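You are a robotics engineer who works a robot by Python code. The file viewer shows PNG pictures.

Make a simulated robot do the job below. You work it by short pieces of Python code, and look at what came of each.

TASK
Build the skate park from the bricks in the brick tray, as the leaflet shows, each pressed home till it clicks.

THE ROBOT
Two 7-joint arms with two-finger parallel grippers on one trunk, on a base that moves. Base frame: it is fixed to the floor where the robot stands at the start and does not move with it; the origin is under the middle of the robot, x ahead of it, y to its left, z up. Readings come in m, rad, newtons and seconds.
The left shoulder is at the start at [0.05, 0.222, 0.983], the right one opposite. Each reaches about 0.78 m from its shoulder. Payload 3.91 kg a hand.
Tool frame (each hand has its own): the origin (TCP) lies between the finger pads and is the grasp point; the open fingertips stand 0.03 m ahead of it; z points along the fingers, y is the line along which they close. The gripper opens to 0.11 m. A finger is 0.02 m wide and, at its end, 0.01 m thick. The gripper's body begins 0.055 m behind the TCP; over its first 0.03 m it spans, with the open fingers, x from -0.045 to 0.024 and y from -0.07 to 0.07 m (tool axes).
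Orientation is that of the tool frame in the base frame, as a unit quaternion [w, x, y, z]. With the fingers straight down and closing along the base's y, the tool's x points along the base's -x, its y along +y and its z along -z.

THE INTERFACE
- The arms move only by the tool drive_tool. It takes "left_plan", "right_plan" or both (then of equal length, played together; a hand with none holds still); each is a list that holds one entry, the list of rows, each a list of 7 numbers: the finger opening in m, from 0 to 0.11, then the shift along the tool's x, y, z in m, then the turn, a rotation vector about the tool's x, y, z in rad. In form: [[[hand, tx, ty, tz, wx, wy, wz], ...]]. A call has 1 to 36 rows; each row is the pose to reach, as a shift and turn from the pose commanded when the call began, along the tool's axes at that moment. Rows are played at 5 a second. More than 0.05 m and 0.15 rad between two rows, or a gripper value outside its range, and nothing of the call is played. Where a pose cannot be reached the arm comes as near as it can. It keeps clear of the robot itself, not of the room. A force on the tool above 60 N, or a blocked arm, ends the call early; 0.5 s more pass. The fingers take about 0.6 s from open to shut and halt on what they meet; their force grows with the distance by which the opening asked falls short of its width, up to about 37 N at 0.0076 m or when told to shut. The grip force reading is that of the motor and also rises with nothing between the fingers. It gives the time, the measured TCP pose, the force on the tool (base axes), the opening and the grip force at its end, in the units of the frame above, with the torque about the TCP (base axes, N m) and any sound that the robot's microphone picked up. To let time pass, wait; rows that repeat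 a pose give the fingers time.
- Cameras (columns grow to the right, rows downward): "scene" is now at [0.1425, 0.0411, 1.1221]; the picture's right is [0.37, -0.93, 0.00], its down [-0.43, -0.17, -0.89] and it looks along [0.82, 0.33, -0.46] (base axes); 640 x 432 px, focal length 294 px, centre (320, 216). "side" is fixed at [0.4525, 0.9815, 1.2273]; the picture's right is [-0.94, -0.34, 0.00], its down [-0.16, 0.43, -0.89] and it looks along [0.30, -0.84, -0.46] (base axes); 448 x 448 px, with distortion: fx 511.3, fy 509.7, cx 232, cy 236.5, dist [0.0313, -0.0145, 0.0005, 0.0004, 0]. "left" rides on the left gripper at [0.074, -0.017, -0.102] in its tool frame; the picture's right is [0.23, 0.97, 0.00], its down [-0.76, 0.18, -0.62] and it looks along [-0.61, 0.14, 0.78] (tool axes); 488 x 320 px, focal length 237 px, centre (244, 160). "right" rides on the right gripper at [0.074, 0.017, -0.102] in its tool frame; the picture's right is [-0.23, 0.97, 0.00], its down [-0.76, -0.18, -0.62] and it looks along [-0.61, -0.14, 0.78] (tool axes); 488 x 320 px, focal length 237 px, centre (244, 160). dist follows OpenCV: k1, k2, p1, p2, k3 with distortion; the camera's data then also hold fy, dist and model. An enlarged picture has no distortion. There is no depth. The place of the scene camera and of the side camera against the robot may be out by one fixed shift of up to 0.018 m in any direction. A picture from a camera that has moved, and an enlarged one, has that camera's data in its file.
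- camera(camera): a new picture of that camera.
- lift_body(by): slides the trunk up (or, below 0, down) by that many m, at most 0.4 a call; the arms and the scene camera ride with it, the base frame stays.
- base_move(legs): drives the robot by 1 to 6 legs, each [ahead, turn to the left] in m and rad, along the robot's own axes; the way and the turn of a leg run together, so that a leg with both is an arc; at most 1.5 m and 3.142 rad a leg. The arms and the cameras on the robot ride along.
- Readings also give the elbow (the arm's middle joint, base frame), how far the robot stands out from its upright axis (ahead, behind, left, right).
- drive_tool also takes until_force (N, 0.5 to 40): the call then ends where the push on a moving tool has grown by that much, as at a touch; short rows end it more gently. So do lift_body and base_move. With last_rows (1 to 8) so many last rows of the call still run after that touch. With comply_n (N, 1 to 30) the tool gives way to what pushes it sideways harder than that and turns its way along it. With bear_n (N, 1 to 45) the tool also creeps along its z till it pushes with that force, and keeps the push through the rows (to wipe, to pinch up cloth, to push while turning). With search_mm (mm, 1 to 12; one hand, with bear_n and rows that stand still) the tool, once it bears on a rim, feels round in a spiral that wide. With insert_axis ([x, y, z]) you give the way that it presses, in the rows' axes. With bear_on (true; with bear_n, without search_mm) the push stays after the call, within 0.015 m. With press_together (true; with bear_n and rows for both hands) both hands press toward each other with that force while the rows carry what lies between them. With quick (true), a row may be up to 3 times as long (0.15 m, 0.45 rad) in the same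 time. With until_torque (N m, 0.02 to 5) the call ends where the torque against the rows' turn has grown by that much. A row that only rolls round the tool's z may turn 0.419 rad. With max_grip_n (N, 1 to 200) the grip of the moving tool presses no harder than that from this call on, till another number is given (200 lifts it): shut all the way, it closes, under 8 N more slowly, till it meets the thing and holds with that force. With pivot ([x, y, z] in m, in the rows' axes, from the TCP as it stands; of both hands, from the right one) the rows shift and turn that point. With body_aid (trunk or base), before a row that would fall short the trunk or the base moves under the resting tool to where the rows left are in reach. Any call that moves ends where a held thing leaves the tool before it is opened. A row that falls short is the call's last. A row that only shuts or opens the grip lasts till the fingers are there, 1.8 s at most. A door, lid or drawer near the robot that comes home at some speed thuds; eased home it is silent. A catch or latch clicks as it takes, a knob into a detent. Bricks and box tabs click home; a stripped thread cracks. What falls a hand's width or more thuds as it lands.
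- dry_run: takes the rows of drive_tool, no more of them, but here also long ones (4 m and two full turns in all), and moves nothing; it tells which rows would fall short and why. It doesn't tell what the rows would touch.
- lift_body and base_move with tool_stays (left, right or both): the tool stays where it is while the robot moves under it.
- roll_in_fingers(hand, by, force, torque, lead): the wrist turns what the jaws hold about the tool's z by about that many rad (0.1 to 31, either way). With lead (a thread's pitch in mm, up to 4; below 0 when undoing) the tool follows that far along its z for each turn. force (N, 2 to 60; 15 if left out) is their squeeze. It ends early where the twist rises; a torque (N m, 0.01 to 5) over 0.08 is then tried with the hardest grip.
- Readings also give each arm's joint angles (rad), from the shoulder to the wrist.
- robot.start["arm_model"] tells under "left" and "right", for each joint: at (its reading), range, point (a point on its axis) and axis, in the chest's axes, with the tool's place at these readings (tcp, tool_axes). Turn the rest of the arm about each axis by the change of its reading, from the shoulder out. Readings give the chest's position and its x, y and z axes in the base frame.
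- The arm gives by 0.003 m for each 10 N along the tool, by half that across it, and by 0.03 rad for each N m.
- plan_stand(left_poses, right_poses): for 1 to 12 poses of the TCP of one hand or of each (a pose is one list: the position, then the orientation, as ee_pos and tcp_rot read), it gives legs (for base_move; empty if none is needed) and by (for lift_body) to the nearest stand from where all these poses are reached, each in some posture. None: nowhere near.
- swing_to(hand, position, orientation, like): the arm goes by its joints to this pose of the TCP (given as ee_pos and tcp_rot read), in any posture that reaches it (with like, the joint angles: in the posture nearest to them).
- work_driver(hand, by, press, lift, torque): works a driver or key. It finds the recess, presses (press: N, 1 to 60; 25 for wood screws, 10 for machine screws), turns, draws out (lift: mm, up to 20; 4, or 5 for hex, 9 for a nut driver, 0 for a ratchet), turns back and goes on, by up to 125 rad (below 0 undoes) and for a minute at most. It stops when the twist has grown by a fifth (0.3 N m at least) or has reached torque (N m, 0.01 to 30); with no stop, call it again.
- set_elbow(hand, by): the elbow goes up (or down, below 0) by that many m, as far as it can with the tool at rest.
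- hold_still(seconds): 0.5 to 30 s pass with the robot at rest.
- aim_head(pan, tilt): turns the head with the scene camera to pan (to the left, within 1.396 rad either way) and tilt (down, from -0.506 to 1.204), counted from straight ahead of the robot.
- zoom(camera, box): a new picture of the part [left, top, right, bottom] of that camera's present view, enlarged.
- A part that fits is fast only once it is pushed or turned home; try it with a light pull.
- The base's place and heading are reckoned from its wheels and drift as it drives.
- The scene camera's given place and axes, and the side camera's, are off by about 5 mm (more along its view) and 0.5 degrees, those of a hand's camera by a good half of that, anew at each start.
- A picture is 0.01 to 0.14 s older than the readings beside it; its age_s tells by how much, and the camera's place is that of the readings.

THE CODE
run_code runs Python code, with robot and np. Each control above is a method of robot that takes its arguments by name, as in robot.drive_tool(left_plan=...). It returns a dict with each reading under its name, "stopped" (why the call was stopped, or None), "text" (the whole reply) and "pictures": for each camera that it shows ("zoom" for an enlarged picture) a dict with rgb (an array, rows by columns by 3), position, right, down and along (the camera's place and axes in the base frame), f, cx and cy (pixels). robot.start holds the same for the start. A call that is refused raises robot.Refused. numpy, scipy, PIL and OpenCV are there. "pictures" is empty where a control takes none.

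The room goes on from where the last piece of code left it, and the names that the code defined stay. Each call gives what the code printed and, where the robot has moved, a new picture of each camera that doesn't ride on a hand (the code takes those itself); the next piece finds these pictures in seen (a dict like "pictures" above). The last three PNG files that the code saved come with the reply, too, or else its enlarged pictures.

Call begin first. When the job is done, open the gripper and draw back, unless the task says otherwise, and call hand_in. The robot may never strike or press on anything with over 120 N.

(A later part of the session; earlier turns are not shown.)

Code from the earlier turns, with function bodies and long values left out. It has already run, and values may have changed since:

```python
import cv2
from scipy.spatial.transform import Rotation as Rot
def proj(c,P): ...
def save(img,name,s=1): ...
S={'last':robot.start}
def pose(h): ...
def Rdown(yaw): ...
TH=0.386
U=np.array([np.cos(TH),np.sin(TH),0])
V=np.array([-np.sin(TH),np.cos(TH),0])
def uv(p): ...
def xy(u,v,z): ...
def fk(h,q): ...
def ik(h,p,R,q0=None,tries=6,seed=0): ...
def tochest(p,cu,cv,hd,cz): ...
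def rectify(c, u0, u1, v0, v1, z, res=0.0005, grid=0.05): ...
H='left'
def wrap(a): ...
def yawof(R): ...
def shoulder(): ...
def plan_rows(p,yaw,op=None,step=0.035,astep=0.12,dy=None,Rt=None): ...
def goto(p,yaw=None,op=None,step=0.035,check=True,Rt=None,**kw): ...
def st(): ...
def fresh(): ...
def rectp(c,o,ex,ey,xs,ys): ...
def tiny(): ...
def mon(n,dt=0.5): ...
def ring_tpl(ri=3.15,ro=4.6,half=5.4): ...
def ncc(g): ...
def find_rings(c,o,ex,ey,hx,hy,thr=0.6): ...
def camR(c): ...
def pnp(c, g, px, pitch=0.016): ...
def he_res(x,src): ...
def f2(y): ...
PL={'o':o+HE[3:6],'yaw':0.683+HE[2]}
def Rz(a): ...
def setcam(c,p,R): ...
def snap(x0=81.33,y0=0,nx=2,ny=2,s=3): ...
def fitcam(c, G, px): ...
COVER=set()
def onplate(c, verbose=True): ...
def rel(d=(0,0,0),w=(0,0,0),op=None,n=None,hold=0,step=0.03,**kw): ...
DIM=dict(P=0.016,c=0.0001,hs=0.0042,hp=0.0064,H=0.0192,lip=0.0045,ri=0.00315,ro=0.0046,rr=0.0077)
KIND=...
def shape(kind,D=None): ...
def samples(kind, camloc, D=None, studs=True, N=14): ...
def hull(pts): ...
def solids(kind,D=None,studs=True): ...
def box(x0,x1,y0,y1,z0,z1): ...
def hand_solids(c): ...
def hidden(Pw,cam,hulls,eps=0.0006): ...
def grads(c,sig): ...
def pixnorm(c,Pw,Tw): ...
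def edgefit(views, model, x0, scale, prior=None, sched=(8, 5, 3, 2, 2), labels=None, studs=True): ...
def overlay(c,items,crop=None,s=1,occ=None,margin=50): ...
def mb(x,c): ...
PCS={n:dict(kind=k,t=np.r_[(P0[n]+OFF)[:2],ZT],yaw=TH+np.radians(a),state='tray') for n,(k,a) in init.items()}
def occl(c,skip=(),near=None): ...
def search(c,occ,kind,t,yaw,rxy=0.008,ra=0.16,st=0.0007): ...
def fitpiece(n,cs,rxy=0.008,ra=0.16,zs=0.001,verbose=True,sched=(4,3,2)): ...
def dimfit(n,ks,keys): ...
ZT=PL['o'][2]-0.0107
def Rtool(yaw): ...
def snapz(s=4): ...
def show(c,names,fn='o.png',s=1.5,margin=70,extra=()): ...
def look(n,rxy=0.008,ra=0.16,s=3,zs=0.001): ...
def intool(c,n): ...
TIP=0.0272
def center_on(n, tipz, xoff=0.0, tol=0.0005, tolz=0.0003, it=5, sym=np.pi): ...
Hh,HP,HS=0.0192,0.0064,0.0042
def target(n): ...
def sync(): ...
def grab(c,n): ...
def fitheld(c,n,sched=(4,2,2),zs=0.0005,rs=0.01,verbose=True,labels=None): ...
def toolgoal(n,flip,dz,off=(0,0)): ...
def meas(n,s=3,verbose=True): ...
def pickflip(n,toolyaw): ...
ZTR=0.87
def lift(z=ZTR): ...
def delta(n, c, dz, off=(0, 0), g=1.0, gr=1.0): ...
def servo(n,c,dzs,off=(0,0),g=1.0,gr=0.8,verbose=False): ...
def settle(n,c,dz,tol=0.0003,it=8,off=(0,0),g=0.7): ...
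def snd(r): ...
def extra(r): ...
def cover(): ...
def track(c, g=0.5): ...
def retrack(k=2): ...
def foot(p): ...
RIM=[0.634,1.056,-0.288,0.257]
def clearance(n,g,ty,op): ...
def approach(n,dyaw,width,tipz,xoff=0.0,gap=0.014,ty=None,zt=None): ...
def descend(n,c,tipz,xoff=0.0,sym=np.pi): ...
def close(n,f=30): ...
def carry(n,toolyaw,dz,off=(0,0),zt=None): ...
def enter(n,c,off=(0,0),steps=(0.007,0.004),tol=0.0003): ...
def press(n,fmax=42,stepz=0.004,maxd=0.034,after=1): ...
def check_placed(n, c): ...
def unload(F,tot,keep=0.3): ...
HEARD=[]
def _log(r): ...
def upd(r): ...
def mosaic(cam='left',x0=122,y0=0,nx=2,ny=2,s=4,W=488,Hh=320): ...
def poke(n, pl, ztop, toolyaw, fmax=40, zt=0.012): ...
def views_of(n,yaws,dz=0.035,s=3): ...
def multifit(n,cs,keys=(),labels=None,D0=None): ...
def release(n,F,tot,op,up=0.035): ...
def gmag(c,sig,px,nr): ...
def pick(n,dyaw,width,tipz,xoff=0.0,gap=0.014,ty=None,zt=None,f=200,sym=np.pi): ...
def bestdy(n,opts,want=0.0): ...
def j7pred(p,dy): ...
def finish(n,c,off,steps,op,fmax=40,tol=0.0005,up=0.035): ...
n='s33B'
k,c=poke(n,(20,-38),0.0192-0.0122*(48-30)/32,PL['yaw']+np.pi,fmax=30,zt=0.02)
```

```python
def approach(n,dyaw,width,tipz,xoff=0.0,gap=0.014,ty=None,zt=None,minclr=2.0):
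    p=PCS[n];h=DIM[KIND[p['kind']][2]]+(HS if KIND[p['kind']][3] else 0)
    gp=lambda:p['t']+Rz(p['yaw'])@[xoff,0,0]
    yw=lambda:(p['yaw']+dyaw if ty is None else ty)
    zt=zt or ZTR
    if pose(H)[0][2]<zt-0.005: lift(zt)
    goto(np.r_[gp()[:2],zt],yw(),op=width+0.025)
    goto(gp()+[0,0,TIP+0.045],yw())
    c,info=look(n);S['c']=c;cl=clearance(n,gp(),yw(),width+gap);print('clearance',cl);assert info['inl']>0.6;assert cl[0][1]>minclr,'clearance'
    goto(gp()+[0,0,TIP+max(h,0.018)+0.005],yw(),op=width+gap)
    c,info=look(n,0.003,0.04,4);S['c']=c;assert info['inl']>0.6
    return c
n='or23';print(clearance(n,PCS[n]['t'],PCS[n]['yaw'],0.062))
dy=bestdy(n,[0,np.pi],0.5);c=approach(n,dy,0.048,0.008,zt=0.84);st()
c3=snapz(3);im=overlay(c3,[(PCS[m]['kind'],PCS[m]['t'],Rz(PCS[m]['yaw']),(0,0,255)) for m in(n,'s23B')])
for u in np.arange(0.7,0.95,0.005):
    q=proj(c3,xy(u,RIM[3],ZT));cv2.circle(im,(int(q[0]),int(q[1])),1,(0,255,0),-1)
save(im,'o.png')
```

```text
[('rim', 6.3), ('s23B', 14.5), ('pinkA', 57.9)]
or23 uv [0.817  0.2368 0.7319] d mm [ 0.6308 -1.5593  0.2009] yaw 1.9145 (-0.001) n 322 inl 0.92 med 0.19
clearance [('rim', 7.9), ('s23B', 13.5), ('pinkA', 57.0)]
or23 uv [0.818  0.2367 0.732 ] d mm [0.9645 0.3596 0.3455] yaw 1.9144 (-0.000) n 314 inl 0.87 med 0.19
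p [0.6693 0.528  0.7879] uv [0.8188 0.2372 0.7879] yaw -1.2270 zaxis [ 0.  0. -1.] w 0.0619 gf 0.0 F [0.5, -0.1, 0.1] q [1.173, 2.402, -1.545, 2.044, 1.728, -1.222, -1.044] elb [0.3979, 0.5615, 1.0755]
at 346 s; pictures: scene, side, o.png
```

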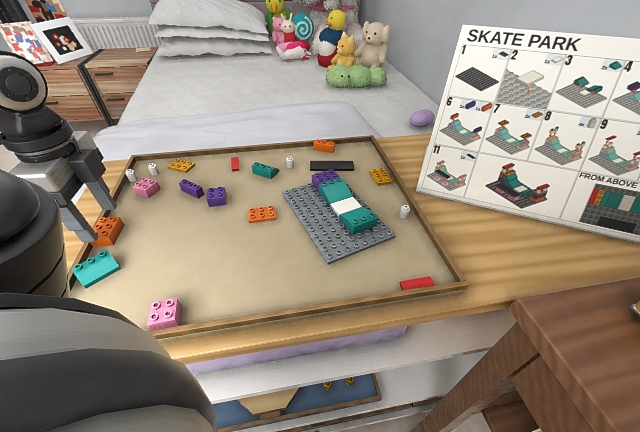

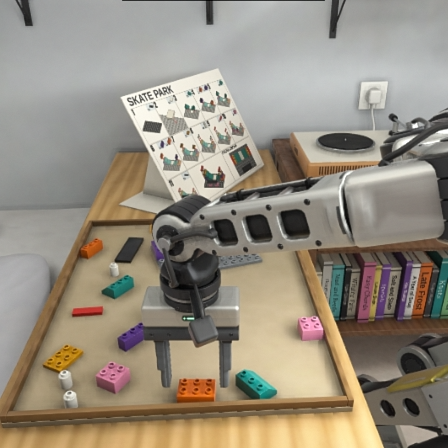

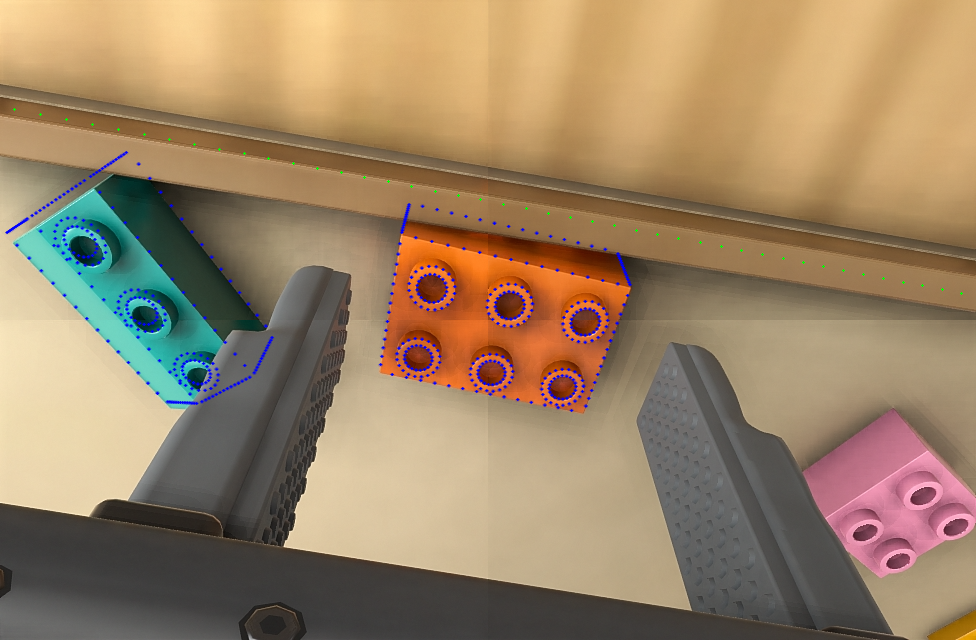

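```python
c=descend(n,c,0.008);c=close(n,200)
c=carry(n,PL['yaw'],0.028,off=(-0.002,0),zt=0.84);show(c,[n],'o1.png',margin=100)
c=finish(n,c,(-0.0015,0),(0.02,0.010,0.003),0.058);show(c,[n,'s33A'],'o.png',margin=100)
```

```text
or23 uv [0.8183 0.2364 0.7314] d mm [ 0.3673 -0.2069 -0.331 ] yaw 1.9145 (0.000) n 311 inl 0.82 med 0.22
 err mm [ 0.5766  0.0343 -0.4888] mrad [-2.3149  0.9865 -1.2634]
or23 uv [0.8178 0.2372 0.7321] d mm [-0.7075  0.6113  0.4406] yaw 1.9156 (0.001) n 312 inl 0.84 med 0.24
 err mm [-0.3066 -0.3786  1.2234] mrad [-0.0155 -0.1497 -0.8338]
or23 uv [0.8181 0.2369 0.7315] d mm [ 0.3195 -0.2022 -0.224 ] yaw 1.9142 (-0.001) n 310 inl 0.84 med 0.19
 err mm [ 0.8158  0.614  -0.583 ] mrad [-0.5533 -0.3103 -0.3816]
or23 uv [0.8175 0.2373 0.7318] d mm [-0.6438  0.115   0.1366] yaw 1.9149 (0.001) n 311 inl 0.83 med 0.20
 err mm [-0.1865  0.4473  0.1339] mrad [-0.2379 -0.6838 -1.0102]
width 0.0463 37.8 [-0.6, -0.7, -0.2] []
or23 uv [0.8172 0.2371 0.7318] d mm [-0.1909 -0.2628  0.1485] yaw 1.9218 (0.007) n 289 inl 0.83 med 0.21
 held or23 [-0.5211  0.0811 35.4125] rot since grab [ 0.5427 -2.173   0.073 ] inl 0.89 med 0.23 n 311
[] 0.0463
p [0.7594 0.1019 0.8   ] uv [ 0.7419 -0.1915  0.8   ] yaw 0.6941 zaxis [-0.005  -0.0039 -1.    ] w 0.0463 gf 37.6 F [-0.7, 0.2, -0.2] q [1.21, 0.983, -1.145, 1.951, 1.436, -1.751, 2.175] elb [0.7149, 0.3844, 0.9394]
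plate: n 13 rms 0.05 dp mm [ 0.9728 -2.1191  0.0257] dr mrad [-1.0534  0.4709 -0.2788]
 held or23 [-0.4382  0.0501 35.2102] rot since grab [ 4.3235 -3.0687  2.1996] inl 0.88 med 0.26 n 312
 OFFSET (plate axes) mm [-1.7921  0.0281 26.9348] mrad [-3.8833  4.0997 -1.7443] F [-0.7, 0.2, -0.2]
 OFFSET (plate axes) mm [-1.798   0.017  26.9538] mrad [-4.2565  4.071  -1.9771] F [-0.7, 0.2, -0.2]
 OFFSET (plate axes) mm [-1.771  -0.2895 24.66  ] mrad [-4.5545  3.0901 -2.6065] F [-1.2, 0.1, 0.4]
 OFFSET (plate axes) mm [-0.8962 -0.6283 14.3556] mrad [-4.4052  2.6913 -3.2161] F [0.4, -0.5, 0.9]
 OFFSET (plate axes) mm [-1.3473 -0.532   7.1736] mrad [-4.9241  2.996  -2.9525] F [-0.5, -0.5, 0.4]
 OFFSET (plate axes) mm [-1.7613  0.887   6.9102] mrad [-4.6853  1.7458 -2.6757] F [0.0, -0.5, 0.0]
 OFFSET (plate axes) mm [-1.4729 -0.1098  6.9578] mrad [-4.4877  1.979  -3.4992] F [-1.6, -0.9, 0.0]
 OFFSET (plate axes) mm [0.0481 0.5212 5.1947] mrad [-4.2466  2.4748 -3.2901] F [0.4, -0.1, 0.2]
 OFFSET (plate axes) mm [0.3334 0.3619 5.2236] mrad [-4.6288  2.5936 -2.7107] F [-1.0, -0.1, -0.6]
STOP stopped in row 6 (left hand): the force on the tool changed by as much as was asked; the commanded pose now lies on the row's line, as far along as the tool got
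[]
plate: n 8 rms 0.03 dp mm [ 1.4271 -0.7109  0.2733] dr mrad [-1.0954  0.1828 -0.3066]
 held or23 [-0.3772  0.0365 35.0934] rot since grab [ 4.1255 -3.5801  1.7493] inl 0.88 med 0.27 n 311
 OFFSET (plate axes) mm [ 0.0933 -0.2043  3.3972] mrad [-4.419   2.6293 -1.6792] F [-0.8, -0.4, 0.1]
  press 4 mm F [-0.04 -0.84  7.62] z 0.7763 [-0.06, 0.01, 0.01] []
  press 8 mm F [ 0.19  2.   13.99] z 0.7741 [0.07, -0.01, -0.01] []
   *** heard: click
  press 12 mm F [-0.94  0.2  18.24] z 0.7733 [0.14, 0.07, 0.02] ['heard: click']
  press 14 mm F [ 0.94  1.34 22.34] z 0.7733 [0.15, 0.13, -0.03] []
 OFFSET (plate axes) mm [ 0.1571 -0.1772 -0.0347] mrad [-3.8783 -3.9905 -1.4877] F [0.7, 1.8, 22.8]
  unloaded [-0.33 -0.53  0.7 ] []
  opened [] [-0.5, 0.1, 1.4]
numpy/_core/fromnumeric.py:3860: RuntimeWarning: Mean of empty slice.
  return _methods._mean(a, axis=axis, dtype=dtype,
numpy/_core/_methods.py:144: RuntimeWarning: invalid value encountered in scalar divide
  ret = ret.dtype.type(ret / rcount)
plate uv [ 0.8122 -0.1442  0.7424] yaw 0.7015
 placed or23 mm [ 0.1184 -0.1035 -0.0099] mrad [-2.867  -4.6184 -0.7988] inl 0.94 n 335
at 371 s; pictures: scene, side, o1.png, o.png
```

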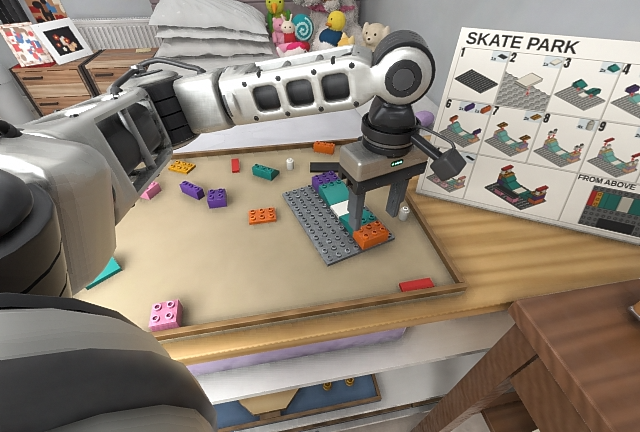

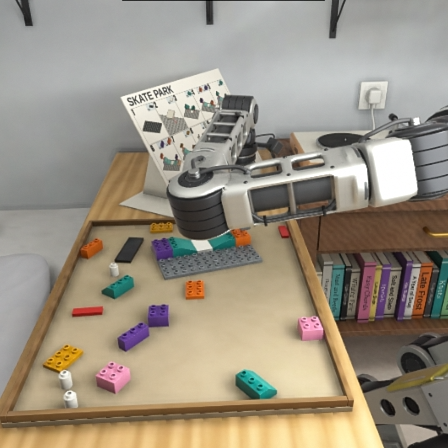

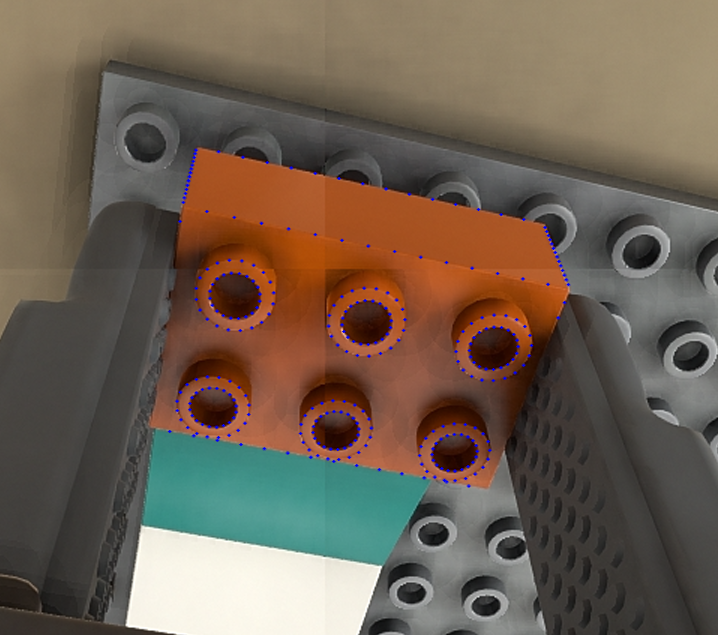

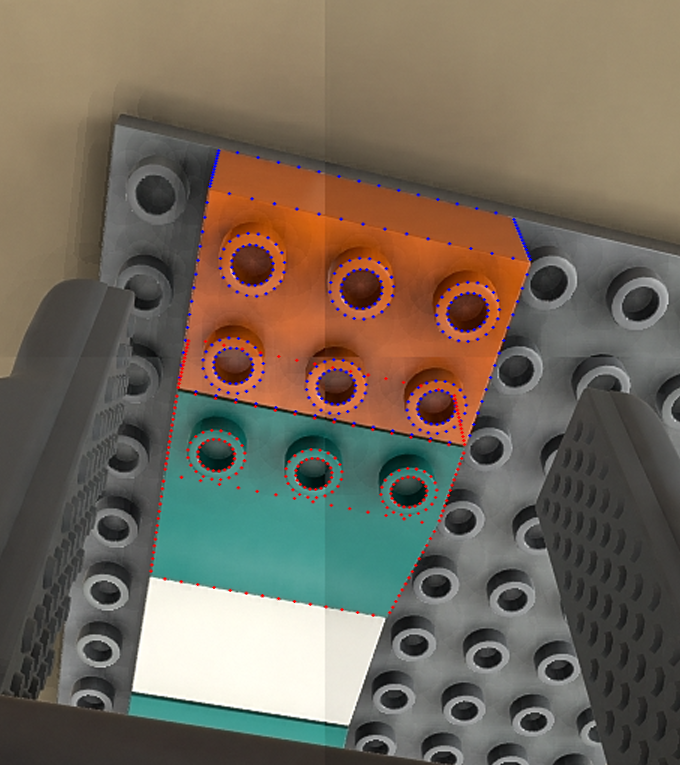

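```python
def scene_hulls(c):
    hl=[hull(b) for b in hand_solids(c)]
    for m,p in PCS.items():
        if p['state']=='placed': hl+=[hull(p['t']+s@Rz(p['yaw']).T) for s in solids(p['kind'],None,False)]
        if p['state']=='held': hl+=[hull(c['tcp']+(p['th']+s@p['Rh'].T)@c['R'].T) for s in solids(p['kind'],None,False)]
    return hl
def onplate(c,verbose=True):
    Rp=Rz(PL['yaw']);c0=c
    for it in range(2):
        d,im=find_rings(c,PL['o'],Rp[:,0],Rp[:,1],0.104,0.072,thr=0.62)
        Pw=PL['o']+np.c_[d[:,:2],np.zeros(len(d))]@Rp.T
        d=d[~hidden(Pw,c['position'],scene_hulls(c))]
        fr=(d[:,:2]/0.016)%1-0.5
        df=(fr[:,None]-fr[None]+0.5)%1-0.5;cnt=(np.abs(df).max(2)<0.07).sum(1);k=cnt.argmax()
        ph=(fr[k]-df[k][np.abs(df[k]).max(1)<0.07].mean(0))*0.016
        ij=(d[:,:2]-ph)/0.016+[5.5,3.5];I=np.round(ij)
        good=(np.abs(ij-I).max(1)<(0.09 if it==0 else 0.02))&(I[:,0]>=0)&(I[:,0]<=11)&(I[:,1]>=0)&(I[:,1]<=7)
        good&=np.array([(11-int(a),7-int(b)) not in COVER for a,b in I])
        assert good.sum()>=6,'plate not found'
        G=PL['o']+np.c_[(I[good]-[5.5,3.5])*0.016,np.zeros(good.sum())]@Rp.T
        p,R,rms,res=fitcam(c,G,d[good,3:5]);c=setcam(c,p,R)
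    c['n']=int(good.sum());c['rms']=rms;c['dp']=p-c0['tcp'];c['dr']=Rot.from_matrix(R@c0['R'].T).as_rotvec()
    assert np.abs(c['dp']).max()<0.0068,'plate far off'
    if verbose: print('plate: n',c['n'],'rms %.2f'%rms,'dp mm',c['dp']*1000,'dr mrad',c['dr']*1000)
    return c
c=retrack();print(c['n'],c['dp'])
n='s23A';c=pick(n,np.pi,0.048,0.006,xoff=-0.002,zt=0.84);st()
c=carry(n,PL['yaw'],HS+0.014,zt=0.84);show(c,[n,'pur23'],'o.png',margin=100)
```

```text
plate uv [ 0.8121 -0.1442  0.7424] yaw 0.7011
20 [-0.0001  0.0001 -0.0004]
s23A uv [ 0.9635 -0.0257  0.7304] d mm [ 1.3096 -0.649  -1.2674] yaw -0.2295 (0.002) n 260 inl 0.94 med 0.25
clearance [('redA', 14.2), ('round3', 25.9), ('black', 55.5)]
s23A uv [ 0.9628 -0.0258  0.7316] d mm [-0.5838 -0.4033 -0.1032] yaw -0.2307 (-0.001) n 260 inl 0.84 med 0.29
s23A uv [ 0.9627 -0.0266  0.7317] d mm [ 0.1806 -0.7026  0.0282] yaw -0.2321 (-0.001) n 258 inl 0.71 med 0.46
 err mm [ 0.4395  0.7597 -0.0891] mrad [ 6.4507  3.7119 -2.9829]
s23A uv [ 0.9629 -0.0254  0.7317] d mm [-0.297   1.1007  0.0128] yaw -0.2324 (-0.000) n 257 inl 0.73 med 0.43
 err mm [-0.8873  0.0577 -0.0432] mrad [ 1.9444 -4.3261 -3.2484]
s23A uv [ 0.9635 -0.0262  0.731 ] d mm [ 0.8247 -0.4805 -0.7126] yaw -0.2311 (0.001) n 258 inl 0.73 med 0.40
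 err mm [-0.0657 -0.3445  0.2685] mrad [-6.6544 -1.4934  4.9574]
width 0.0463 37.1 [0.0, 0.7, 0.1] []
s23A uv [ 0.9636 -0.0259  0.7319] d mm [-0.0145  0.2927  0.1604] yaw -0.2231 (0.008) n 215 inl 0.66 med 0.47
 held s23A [ 2.1676  0.2359 33.2692] rot since grab [ 0.1299 -6.3633 -0.2495] inl 0.69 med 0.33 n 214
[] 0.0463
p [0.8998 0.3389 0.7791] uv [ 0.9612 -0.0248  0.7791] yaw 2.9172 zaxis [-0.0033  0.0064 -1.    ] w 0.0463 gf 36.8 F [-0.3, 0.2, 0.7] q [1.052, 1.4, -1.061, 1.459, 1.485, -1.566, -2.763] elb [0.6539, 0.4866, 0.9738]
p [0.8721 0.1987 0.8089] uv [ 0.8827 -0.1443  0.8089] yaw 0.7004 zaxis [ 0.0007 -0.0019 -1.    ] w 0.0463 gf 37.4 F [-0.3, 0.0, -0.6] q [1.22, 1.143, -1.084, 1.607, 1.435, -1.737, 1.686] elb [0.6965, 0.4252, 0.9556]
plate: n 20 rms 0.13 dp mm [-1.2501  0.4877 -0.7425] dr mrad [2.9369 2.7382 2.0813]
 held s23A [ 2.281   0.1043 32.9819] rot since grab [  3.7935 -11.3754  -0.324 ] inl 0.84 med 0.32 n 216
 OFFSET (plate axes) mm [ 0.7836  2.9792 17.614 ] mrad [ 3.1749 -4.258   3.4845] F [-0.3, 0.0, -0.6]
 OFFSET (plate axes) mm [ 0.7774  2.9693 17.6401] mrad [ 2.5726 -4.8721  3.0356] F [-0.3, 0.0, -0.6]
at 396 s; pictures: scene, side, o.png
```

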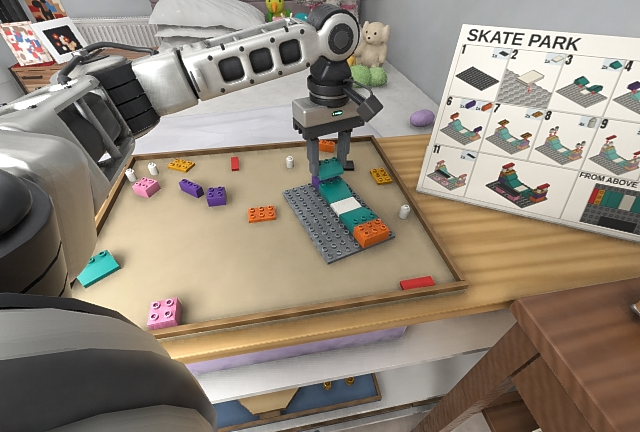

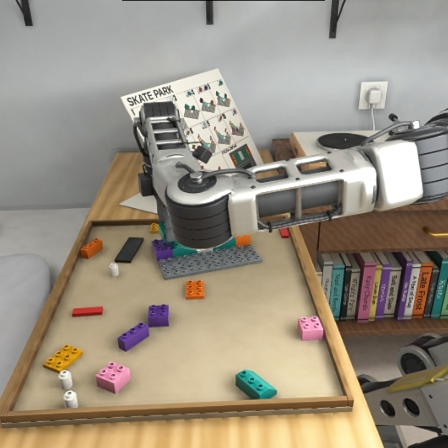

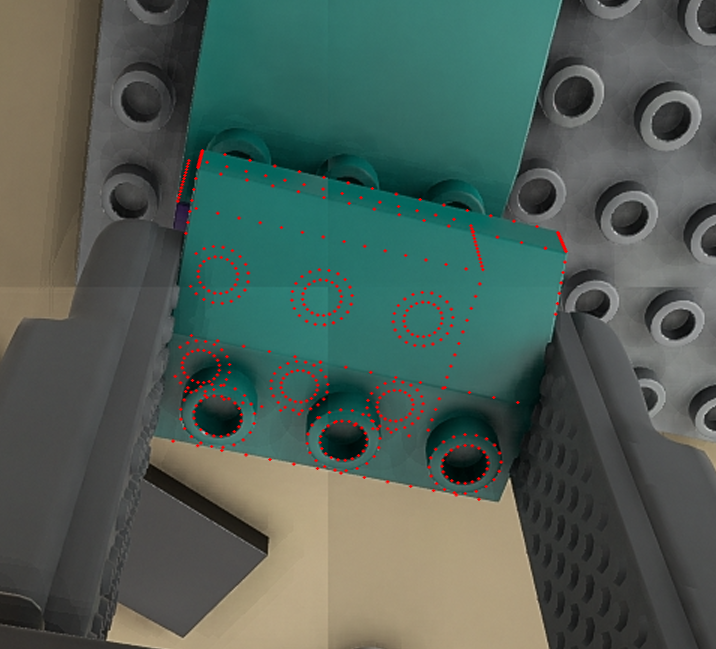

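```python
c=finish(n,c,(0,0),(0.007,0.003),0.058);show(c,[n],'o.png',margin=100)
```

```text
OFFSET (plate axes) mm [-0.826  -0.0425 12.5977] mrad [ 1.2924 -4.288   1.1403] F [-0.2, -0.5, -0.1]
 OFFSET (plate axes) mm [ 0.0991 -0.7694  7.0093] mrad [ 4.8751 -2.8428  6.3644] F [-0.1, -0.3, -0.2]
 OFFSET (plate axes) mm [0.6158 0.0549 6.9404] mrad [ 4.7529 -3.9551 -2.262 ] F [0.0, 0.2, 0.4]
 OFFSET (plate axes) mm [-0.0497  0.5802  6.7504] mrad [ 7.65   -2.3129 -1.8358] F [-0.4, 0.8, 0.1]
 OFFSET (plate axes) mm [-0.4736 -0.4968  6.7712] mrad [ 7.0272 -3.0394 -1.5184] F [0.0, 0.2, 0.3]
 OFFSET (plate axes) mm [-0.34   -0.5205  5.8354] mrad [ 6.8024 -2.7839 -0.741 ] F [-1.0, 0.1, 0.2]
 OFFSET (plate axes) mm [0.2124 0.4992 4.5603] mrad [ 9.2861 -2.4274 -0.8972] F [0.4, 0.2, 0.1]
STOP stopped in row 5 (left hand): the force on the tool changed by as much as was asked; the commanded pose now lies on the row's line, as far along as the tool got
[]
plate: n 19 rms 0.14 dp mm [ 0.4333 -0.35   -0.2472] dr mrad [2.1089 1.8627 2.1667]
 held s23A [ 2.3149  0.2035 32.7762] rot since grab [ -3.367  -16.1173  -5.2527] inl 0.87 med 0.29 n 214
 OFFSET (plate axes) mm [ 0.2498 -0.0616  3.3224] mrad [ 7.5523 -9.7259  2.6495] F [-0.1, -1.2, -0.3]
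  press 4 mm F [-0.39  0.54  5.58] z 0.7937 [0.01, -0.02, 0.05] []
  press 8 mm F [-0.43 -0.33 12.81] z 0.7933 [0.02, 0.07, 0.07] []
   *** heard: click
  press 12 mm F [-1.03  0.55 15.9 ] z 0.7895 [0.0, 0.1, 0.03] ['heard: click']
  press 14 mm F [ 1.04  1.01 18.25] z 0.7895 [0.12, 0.08, -0.01] []
 OFFSET (plate axes) mm [ 0.2744 -0.1955 -0.1481] mrad [ -6.3627 -11.1009  -1.0588] F [1.2, 0.4, 18.6]
  unloaded [-0.43  0.23  0.7 ] []
  opened [] [-0.8, -0.8, -0.2]
plate uv [ 0.8118 -0.1442  0.7424] yaw 0.6988
 placed s23A mm [ 0.1975 -0.236  -0.1638] mrad [-9.0124 -8.0435 -4.5683] inl 0.91 n 259
at 409 s; pictures: scene, side, o.png
```

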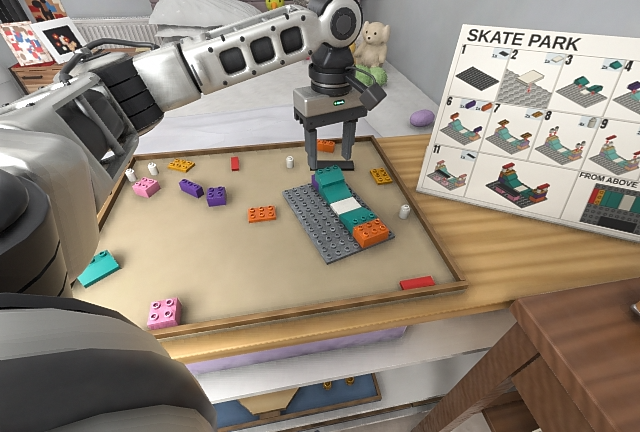

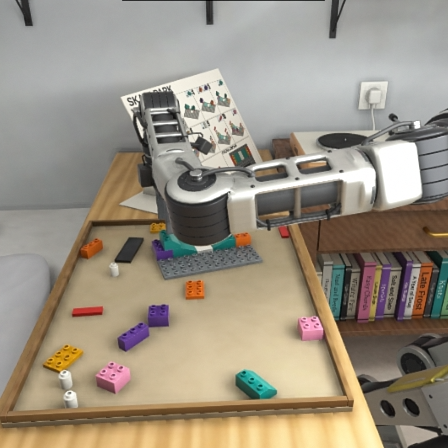

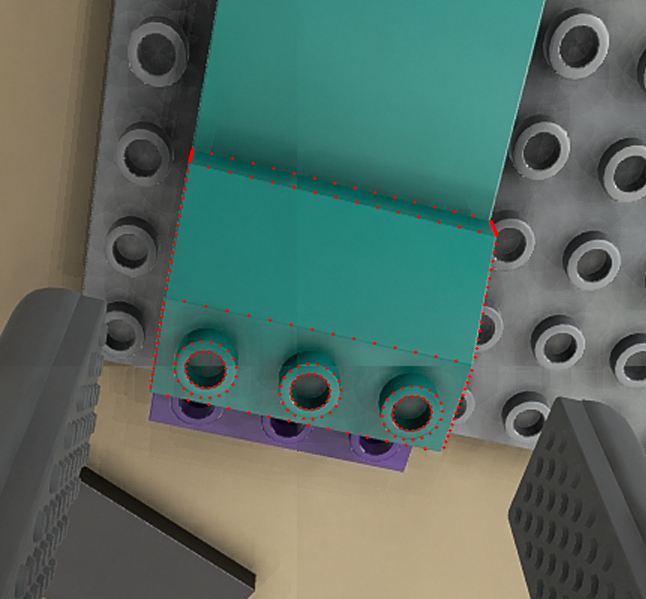

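```python
n='s23B';p=PCS[n];lift(0.85)
goto(xy(0.775,0.20,0.85),TH+np.pi/2,op=0.11);goto(xy(0.775,0.235,0.81))
c,info=look(n);cA=c
# rectify on the rim's inner face for a few v
im=c['rgb'].copy()
for z,col in((0,(0,255,0)),(0.012,(0,0,255))):
    for u in np.arange(0.64,0.95,0.005):
        q=proj(c,xy(u,0.257,ZT+z));cv2.circle(im,(int(q[0]),int(q[1])),1,col,-1)
save(im,'o.png')
for zz in (0,):
    r_=rectp(c,xy(0.79,0.257,ZT),U,-V,np.arange(-0.02,0.04,0.0001),np.arange(-0.03,0.015,0.0001))[0];save(r_,'r.png')
print(uv(c['position'])-[0,0,ZT])
```

```text
s23B uv [0.7395 0.2233 0.7319] d mm [ 1.0447 -1.0492  0.2467] yaw -2.0807 (0.004) n 258 inl 0.86 med 0.31
[0.7925 0.1678 0.1809]
at 413 s; pictures: scene, side, o.png, r.png
```

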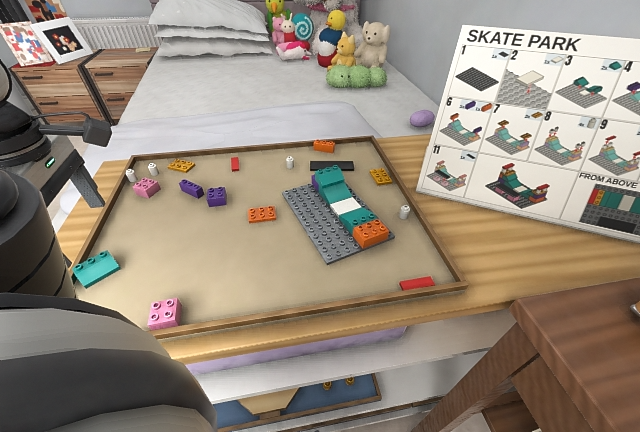

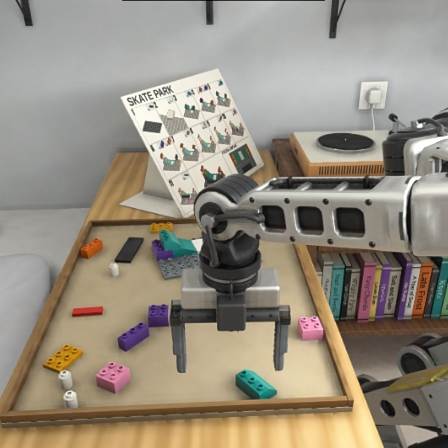

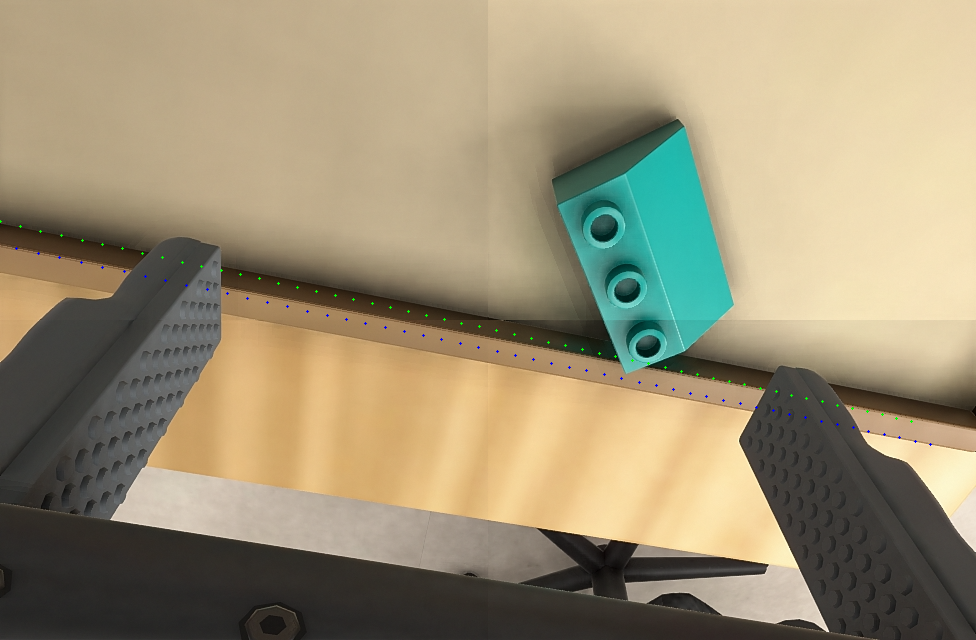

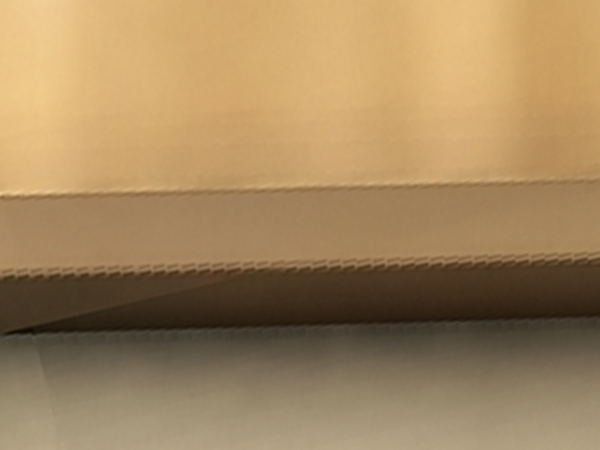

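```python
def putdown(n,u,v,yaw=None,op=0.062,zt=0.80):
    p=PCS[n];lift(zt);R=pose(H)[1] if yaw is None else Rz(yaw)@p['Rh'].T
    R=Rdown(yawof(R));g=xy(u,v,ZT)-R@p['th']
    goto(np.r_[g[:2],zt],yawof(R));goto(g+[0,0,0.005],yawof(R),step=0.015)
    r=rel((0,0,0.009),n=12,until_force=2.5);assert r['stopped']
    c=snapz(4);fitheld(c,n)
    rel(op=op,hold=2);p['state']='tray';p['t'][2]=ZT
    rel((0,0,-0.02),n=4)
dy=np.pi
c=approach(n,dy,0.048,0.014,xoff=-0.005,zt=0.81,minclr=-100)
c=descend(n,c,0.0142,xoff=-0.005);c=close(n,20)
putdown(n,0.80,0.15,zt=0.79)
c=pick(n,dy,0.048,0.005,xoff=-0.001,zt=0.79);st()
c=carry(n,PL['yaw']+np.pi,HS+0.014,zt=0.85);show(c,[n],'o.png',margin=100)
```

```text
Traceback (most recent call last):
  File "code60", line 11, in <module>
    c=approach(n,dy,0.048,0.014,xoff=-0.005,zt=0.81,minclr=-100)
  File "code55", line 8, in approach
    goto(np.r_[gp()[:2],zt],yw(),op=width+0.025)
    ~~~~^^^^^^^^^^^^^^^^^^^^^^^^^^^^^^^^^^^^^^^^
  File "code17", line 40, in goto
    if 'every row is in reach' not in t: raise RuntimeError(t)
                                         ^^^^^^^^^^^^^^^^^^^^^
RuntimeError: left hand would fall short: row 4, 5, 6, 7, 8 (row 4: joint 2 at its end (1 is at the shoulder); short by 0.005 m and 0.122 rad; another posture of the arm reaches the last pose; with body_aid the robot looks for a place from which the rows are in reach)
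at 413 s; pictures: scene, side
```

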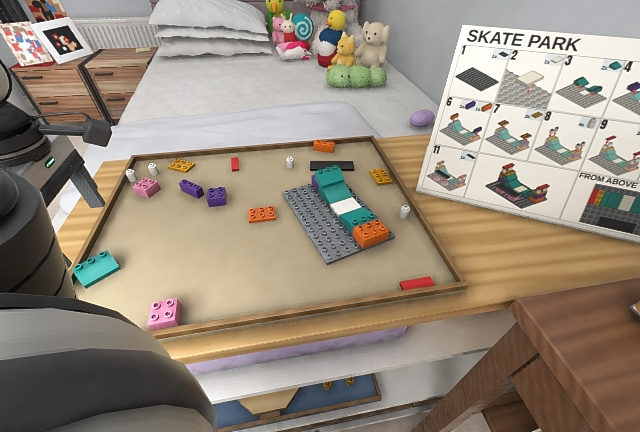

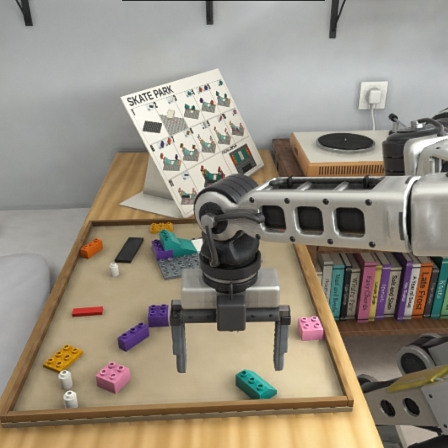

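```python
st();r=S['last'];ch=np.array(r['chest position']);CA=np.array(r['chest axes']).T;print(ch)
for dzt in (0,0.05,0.1,0.15):
    for z in (0.772,0.81):
        g=np.r_[(PCS[n]['t']+Rz(PCS[n]['yaw'])@[-0.005,0,0])[:2],z]
        q,e=ik('left',CA.T@(g-ch-[0,0,dzt]),CA.T@Rdown(PCS[n]['yaw']+np.pi),q0=r['left_joint angles'],tries=1);print(dzt,z,q,round(e,4),uv(ch+[0,0,dzt]+CA@fk('left',q)[2][3]))
```

```text
p [0.6287 0.5095 0.8108] uv [0.7743 0.2353 0.8108] yaw 1.9578 zaxis [ 0.0045  0.0066 -1.    ] w 0.11 gf 0.0 F [-0.3, 0.4, -0.1] q [1.306, 2.559, -1.513, 2.215, 1.688, -1.365, 2.175] elb [0.3476, 0.5504, 1.0579]
[0.2823 0.1131 0.9919]
0 0.772 [ 0.5707  2.5656 -1.5713  2.3208  1.9322 -0.6163  1.1934] 0.0003 [0.5852 0.2953 1.1928]
0 0.81 [ 1.8721  2.5656 -1.5709  2.3034  1.4933 -1.8977  1.3541] 0.008 [0.5278 0.376  0.9211]
0.05 0.772 [ 0.3917  2.3866 -1.6227  2.2832  1.8051 -0.3662  1.3367] 0.0 [0.6467 0.2772 1.2292]
0.05 0.81 [ 0.6173  2.5289 -1.6069  2.3156  1.8464 -0.6231  1.2566] 0.0 [0.5888 0.3051 1.2307]
0.1 0.772 [ 0.6473  2.2297 -1.814   2.2121  1.4297 -0.4532  1.6197] 0.0 [0.655  0.315  1.2221]
0.1 0.81 [ 0.5411  2.3522 -1.694   2.269   1.6478 -0.453   1.4455] 0.0 [0.6381 0.3009 1.2583]
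0.15 0.772 [ 0.8292  2.0857 -2.0182  2.1119  1.2161 -0.4532  1.7823] 0.0 [0.6731 0.3253 1.224 ]
0.15 0.81 [ 0.7058  2.1967 -1.8671  2.1906  1.3702 -0.4661  1.6595] 0.0 [0.6575 0.3205 1.2591]
at 413 s; pictures: none, as the robot has not moved
```

```python
goto(xy(0.81,0.17,0.82))
r=upd(robot.lift_body(by=0.1,tool_stays='left'));print(extra(r),r['chest position']);st()
c=approach(n,dy,0.048,0.014,xoff=-0.005,zt=0.81,minclr=-100);st()
show(c,[n],'o.png',margin=130)
```

```text
[] [0.281, 0.113, 1.0881]
p [0.686  0.4627 0.8187] uv [0.8097 0.1704 0.8187] yaw 1.9578 zaxis [-0.0028 -0.0005 -1.    ] w 0.11 gf 0.0 F [0.0, 0.0, 0.2] q [1.257, 2.203, -1.731, 2.135, 1.508, -1.124, 2.454] elb [0.4461, 0.57, 1.136]
s23B uv [0.7391 0.2242 0.7325] d mm [-0.6742  0.6994  0.7959] yaw -2.0795 (0.001) n 260 inl 0.92 med 0.28
clearance [('rim', -10.5), ('pinkB', 111.2), ('pinkA', 131.3)]
s23B uv [0.7401 0.225  0.7317] d mm [0.618  1.0878 0.0372] yaw -2.0817 (-0.002) n 259 inl 0.87 med 0.32
p [0.6038 0.4919 0.7883] uv [0.7446 0.2284 0.7883] yaw 1.0562 zaxis [-0.0052 -0.003  -1.    ] w 0.0619 gf 0.0 F [-0.4, -1.2, 0.1] q [1.203, 2.409, -1.958, 2.231, 1.396, -0.906, 1.449] elb [0.3896, 0.5583, 1.1575]
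at 420 s; pictures: scene, side, o.png
```

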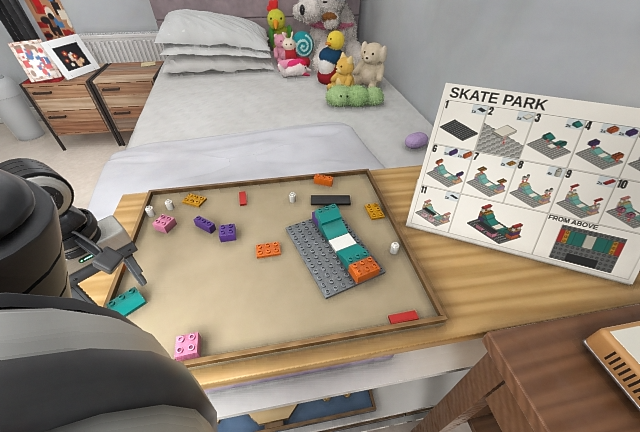

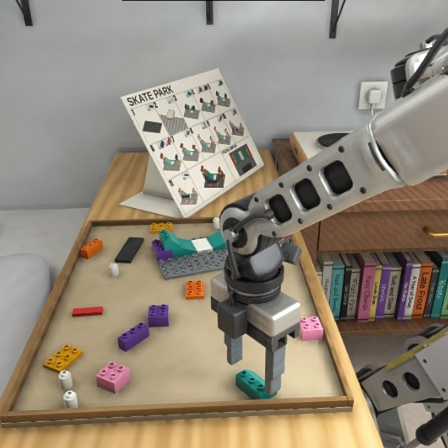

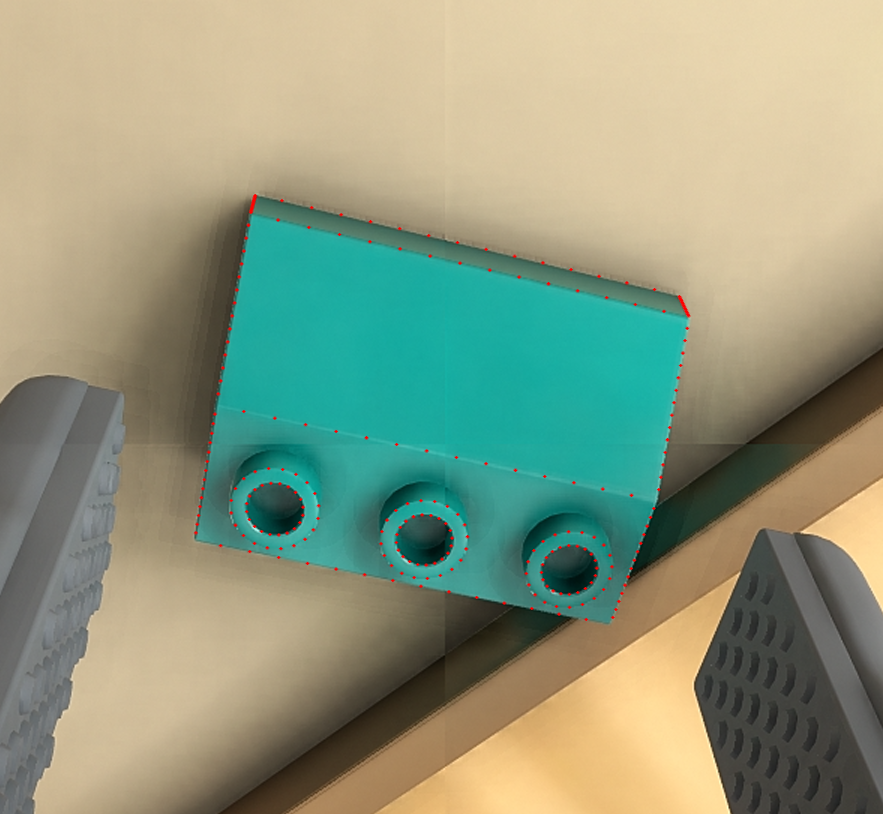

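```python
c=descend(n,c,0.0145,xoff=-0.005);c=close(n,20)
putdown(n,0.80,0.15,zt=0.79)
c=pick(n,dy,0.048,0.005,xoff=-0.001,zt=0.79);st()
c=carry(n,PL['yaw']+np.pi,HS+0.014,zt=0.85);show(c,[n],'o.png',margin=100)
```

```text
s23B uv [0.7393 0.2231 0.7313] d mm [-0.0452 -2.0971 -0.3973] yaw -2.0804 (0.001) n 258 inl 0.82 med 0.36
 err mm [ 0.4512 -0.4802 -0.6501] mrad [-3.2637 -0.926   2.1868]
s23B uv [0.7392 0.2231 0.7313] d mm [-0.0207 -0.0281 -0.3805] yaw -2.0806 (-0.000) n 259 inl 0.85 med 0.33
 err mm [ 0.1013 -0.7642 -0.7778] mrad [-1.6075 -1.4875  2.0886]
s23B uv [0.7398 0.2241 0.7319] d mm [0.1417 1.2074 0.1999] yaw -2.0813 (-0.001) n 259 inl 0.83 med 0.37
 err mm [0.0994 0.3981 0.7011] mrad [ 3.7891  5.0036 -6.5931]
s23B uv [0.7393 0.224  0.7324] d mm [-0.4531 -0.2755  0.7237] yaw -2.0807 (0.001) n 260 inl 0.87 med 0.32
 err mm [ 0.7146 -0.3105 -0.3626] mrad [-2.5273 -3.9216  5.6571]
s23B uv [0.7408 0.2243 0.7313] d mm [ 1.286   0.8151 -0.3877] yaw -2.0794 (0.001) n 257 inl 0.78 med 0.35
 err mm [-0.3144  0.7644 -0.2825] mrad [-0.1096  3.5376 -5.1465]
width 0.0466 18.2 [-0.2, 0.7, 0.6] []
s23B uv [0.74   0.224  0.7319] d mm [-0.6382 -0.5808  0.201 ] yaw -2.0797 (-0.000) n 215 inl 0.84 med 0.32
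 held s23B [ 3.8786  0.0355 41.4156] rot since grab [ 3.8143 -7.0995  4.2912] inl 0.85 med 0.26 n 215
[] 0.0466
STOP stopped in row 11 (left hand): the force on the tool changed by as much as was asked; the commanded pose now lies on the row's line, as far along as the tool got
 held s23B [ 3.9052  0.0041 41.3509] rot since grab [ 3.5214 -7.2368  1.66  ] inl 0.83 med 0.28 n 216
s23B uv [0.8025 0.1506 0.7319] d mm [0.3838 1.2472 0.2035] yaw -2.0785 (0.002) n 260 inl 0.92 med 0.21
clearance [('xpur22', 51.4), ('pur13', 59.9), ('rim', 65.7)]
s23B uv [0.8016 0.1508 0.7312] d mm [-0.9275 -0.2222 -0.5396] yaw -2.0783 (0.000) n 259 inl 0.84 med 0.31
s23B uv [0.8032 0.1503 0.7318] d mm [1.613  0.1751 0.0668] yaw -2.0786 (-0.000) n 258 inl 0.78 med 0.34
 err mm [ 0.5558 -0.2787  0.6404] mrad [ 3.7538  0.921  -0.2801]
s23B uv [0.8024 0.1507 0.7317] d mm [-0.8414  0.0337 -0.0372] yaw -2.0784 (0.000) n 260 inl 0.80 med 0.41
 err mm [-0.0315  0.5733  0.0746] mrad [-6.111  -0.4414  5.3681]
width 0.0462 37.2 [-0.4, -0.2, -0.5] []
s23B uv [0.8027 0.1504 0.7317] d mm [ 0.4083 -0.0724 -0.0023] yaw -2.0683 (0.010) n 212 inl 0.79 med 0.36
 held s23B [ 0.831   0.0852 32.1558] rot since grab [ 3.9921 -5.7515  3.5844] inl 0.82 med 0.29 n 211
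[] 0.0462
p [0.6871 0.4415 0.7763] uv [0.8028 0.1503 0.7763] yaw 1.0705 zaxis [ 0.0048 -0.0041 -1.    ] w 0.0462 gf 37.3 F [1.1, -0.4, 0.9] q [1.276, 2.077, -1.908, 2.114, 1.368, -0.984, 1.709] elb [0.4833, 0.5659, 1.1278]
p [0.7709 0.1127 0.8066] uv [ 0.7566 -0.1858  0.8066] yaw -2.4519 zaxis [ 0.0019  0.0007 -1.    ] w 0.0465 gf 36.9 F [-1.2, -0.3, 0.5] q [1.269, 1.021, -1.522, 1.878, 1.354, -1.421, -1.014] elb [0.7129, 0.3913, 1.0438]
plate: n 19 rms 0.13 dp mm [ 0.883  -0.9745 -0.2187] dr mrad [-1.2367  2.5181  2.4412]
 held s23B [ 0.7326  0.3005 32.6431] rot since grab [-1.0098  7.0022 -1.3931] inl 0.88 med 0.27 n 209
 OFFSET (plate axes) mm [-0.8791  0.1189 16.2088] mrad [-6.927  -5.5485 -0.6621] F [-1.2, -0.3, 0.5]
 OFFSET (plate axes) mm [-0.8699  0.0968 16.2036] mrad [-7.5628 -6.2947  0.0247] F [-1.2, -0.3, 0.5]
at 448 s; pictures: scene, side, o.png
```

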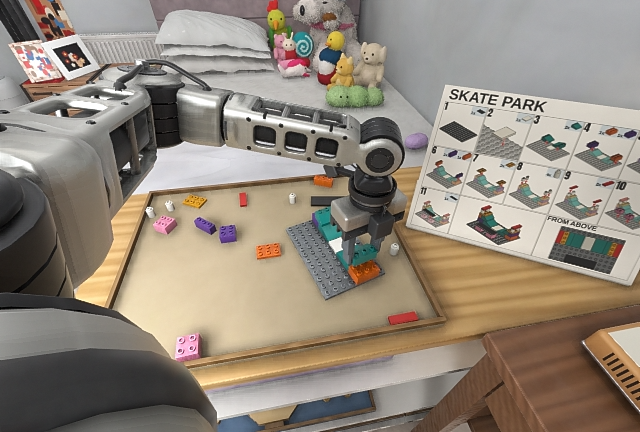

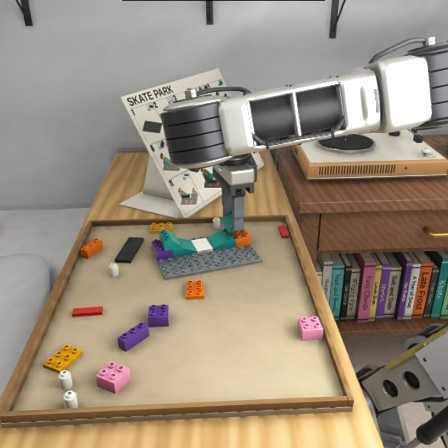

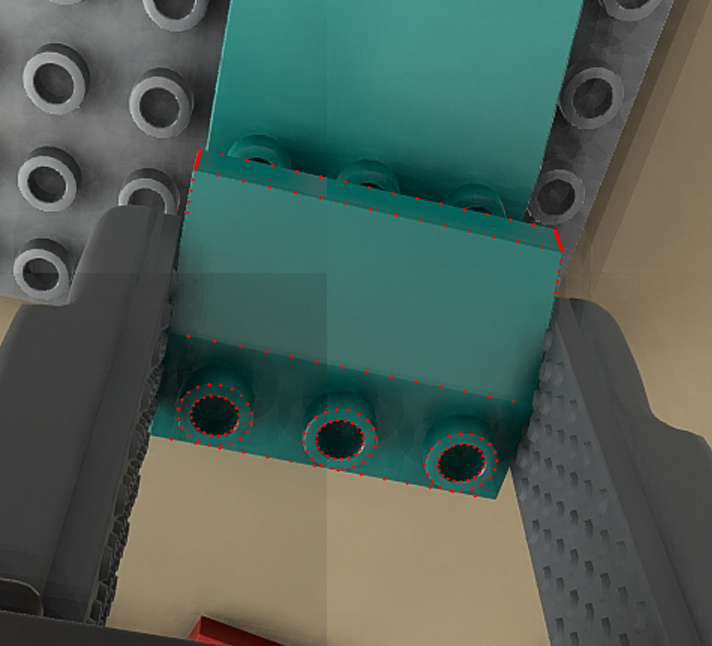

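```python
c=finish(n,c,(0,0),(0.007,0.003),0.058);show(c,[n],'o.png',margin=100)
```

```text
OFFSET (plate axes) mm [ 0.0606 -0.1585 11.265 ] mrad [-6.8849 -7.0492  1.2261] F [0.2, -0.4, 0.3]
 OFFSET (plate axes) mm [ 0.0949 -0.2069  6.7336] mrad [-11.6496  -6.8893   4.4654] F [-0.7, 0.2, 0.3]
 OFFSET (plate axes) mm [ 0.0212 -0.1466  5.1198] mrad [-12.7044  -7.8937   4.8205] F [-0.3, 0.3, -0.6]
STOP stopped in row 7 (left hand): the force on the tool changed by as much as was asked; the commanded pose now lies on the row's line, as far along as the tool got
[]
plate: n 17 rms 0.12 dp mm [-0.0881 -0.5625  0.0629] dr mrad [0.7903 2.0572 1.7691]
 held s23B [ 0.7273  0.4312 32.7021] rot since grab [-7.7191  8.3263 -5.8541] inl 0.88 med 0.23 n 211
 OFFSET (plate axes) mm [-0.3778 -0.4949  2.3324] mrad [-13.1751  -8.0195   6.0059] F [-0.5, 0.5, 0.6]
  press 4 mm F [0.96 0.34 7.7 ] z 0.7923 [0.04, -0.02, 0.02] []
  press 8 mm F [ 0.31  2.41 13.7 ] z 0.7923 [0.12, -0.02, -0.04] []
   *** heard: click
  press 12 mm F [-0.9   1.74 15.57] z 0.7900 [0.04, 0.1, 0.02] ['heard: click']
  press 14 mm F [-1.42  0.87 20.07] z 0.7900 [0.19, 0.13, 0.05] []
 OFFSET (plate axes) mm [-0.3632 -0.5069 -0.9137] mrad [-11.2958  -6.4913   6.2631] F [-1.5, 0.5, 20.7]
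  unloaded [ 0.33 -0.12  0.04] []
  opened [] [0.0, -0.2, -0.2]
plate uv [ 0.8115 -0.1435  0.7424] yaw 0.6995
 placed s23B mm [-0.0113 -0.0766 -0.0693] mrad [1.0852 8.3078 0.7155] inl 0.92 n 255
at 461 s; pictures: scene, side, o.png
```

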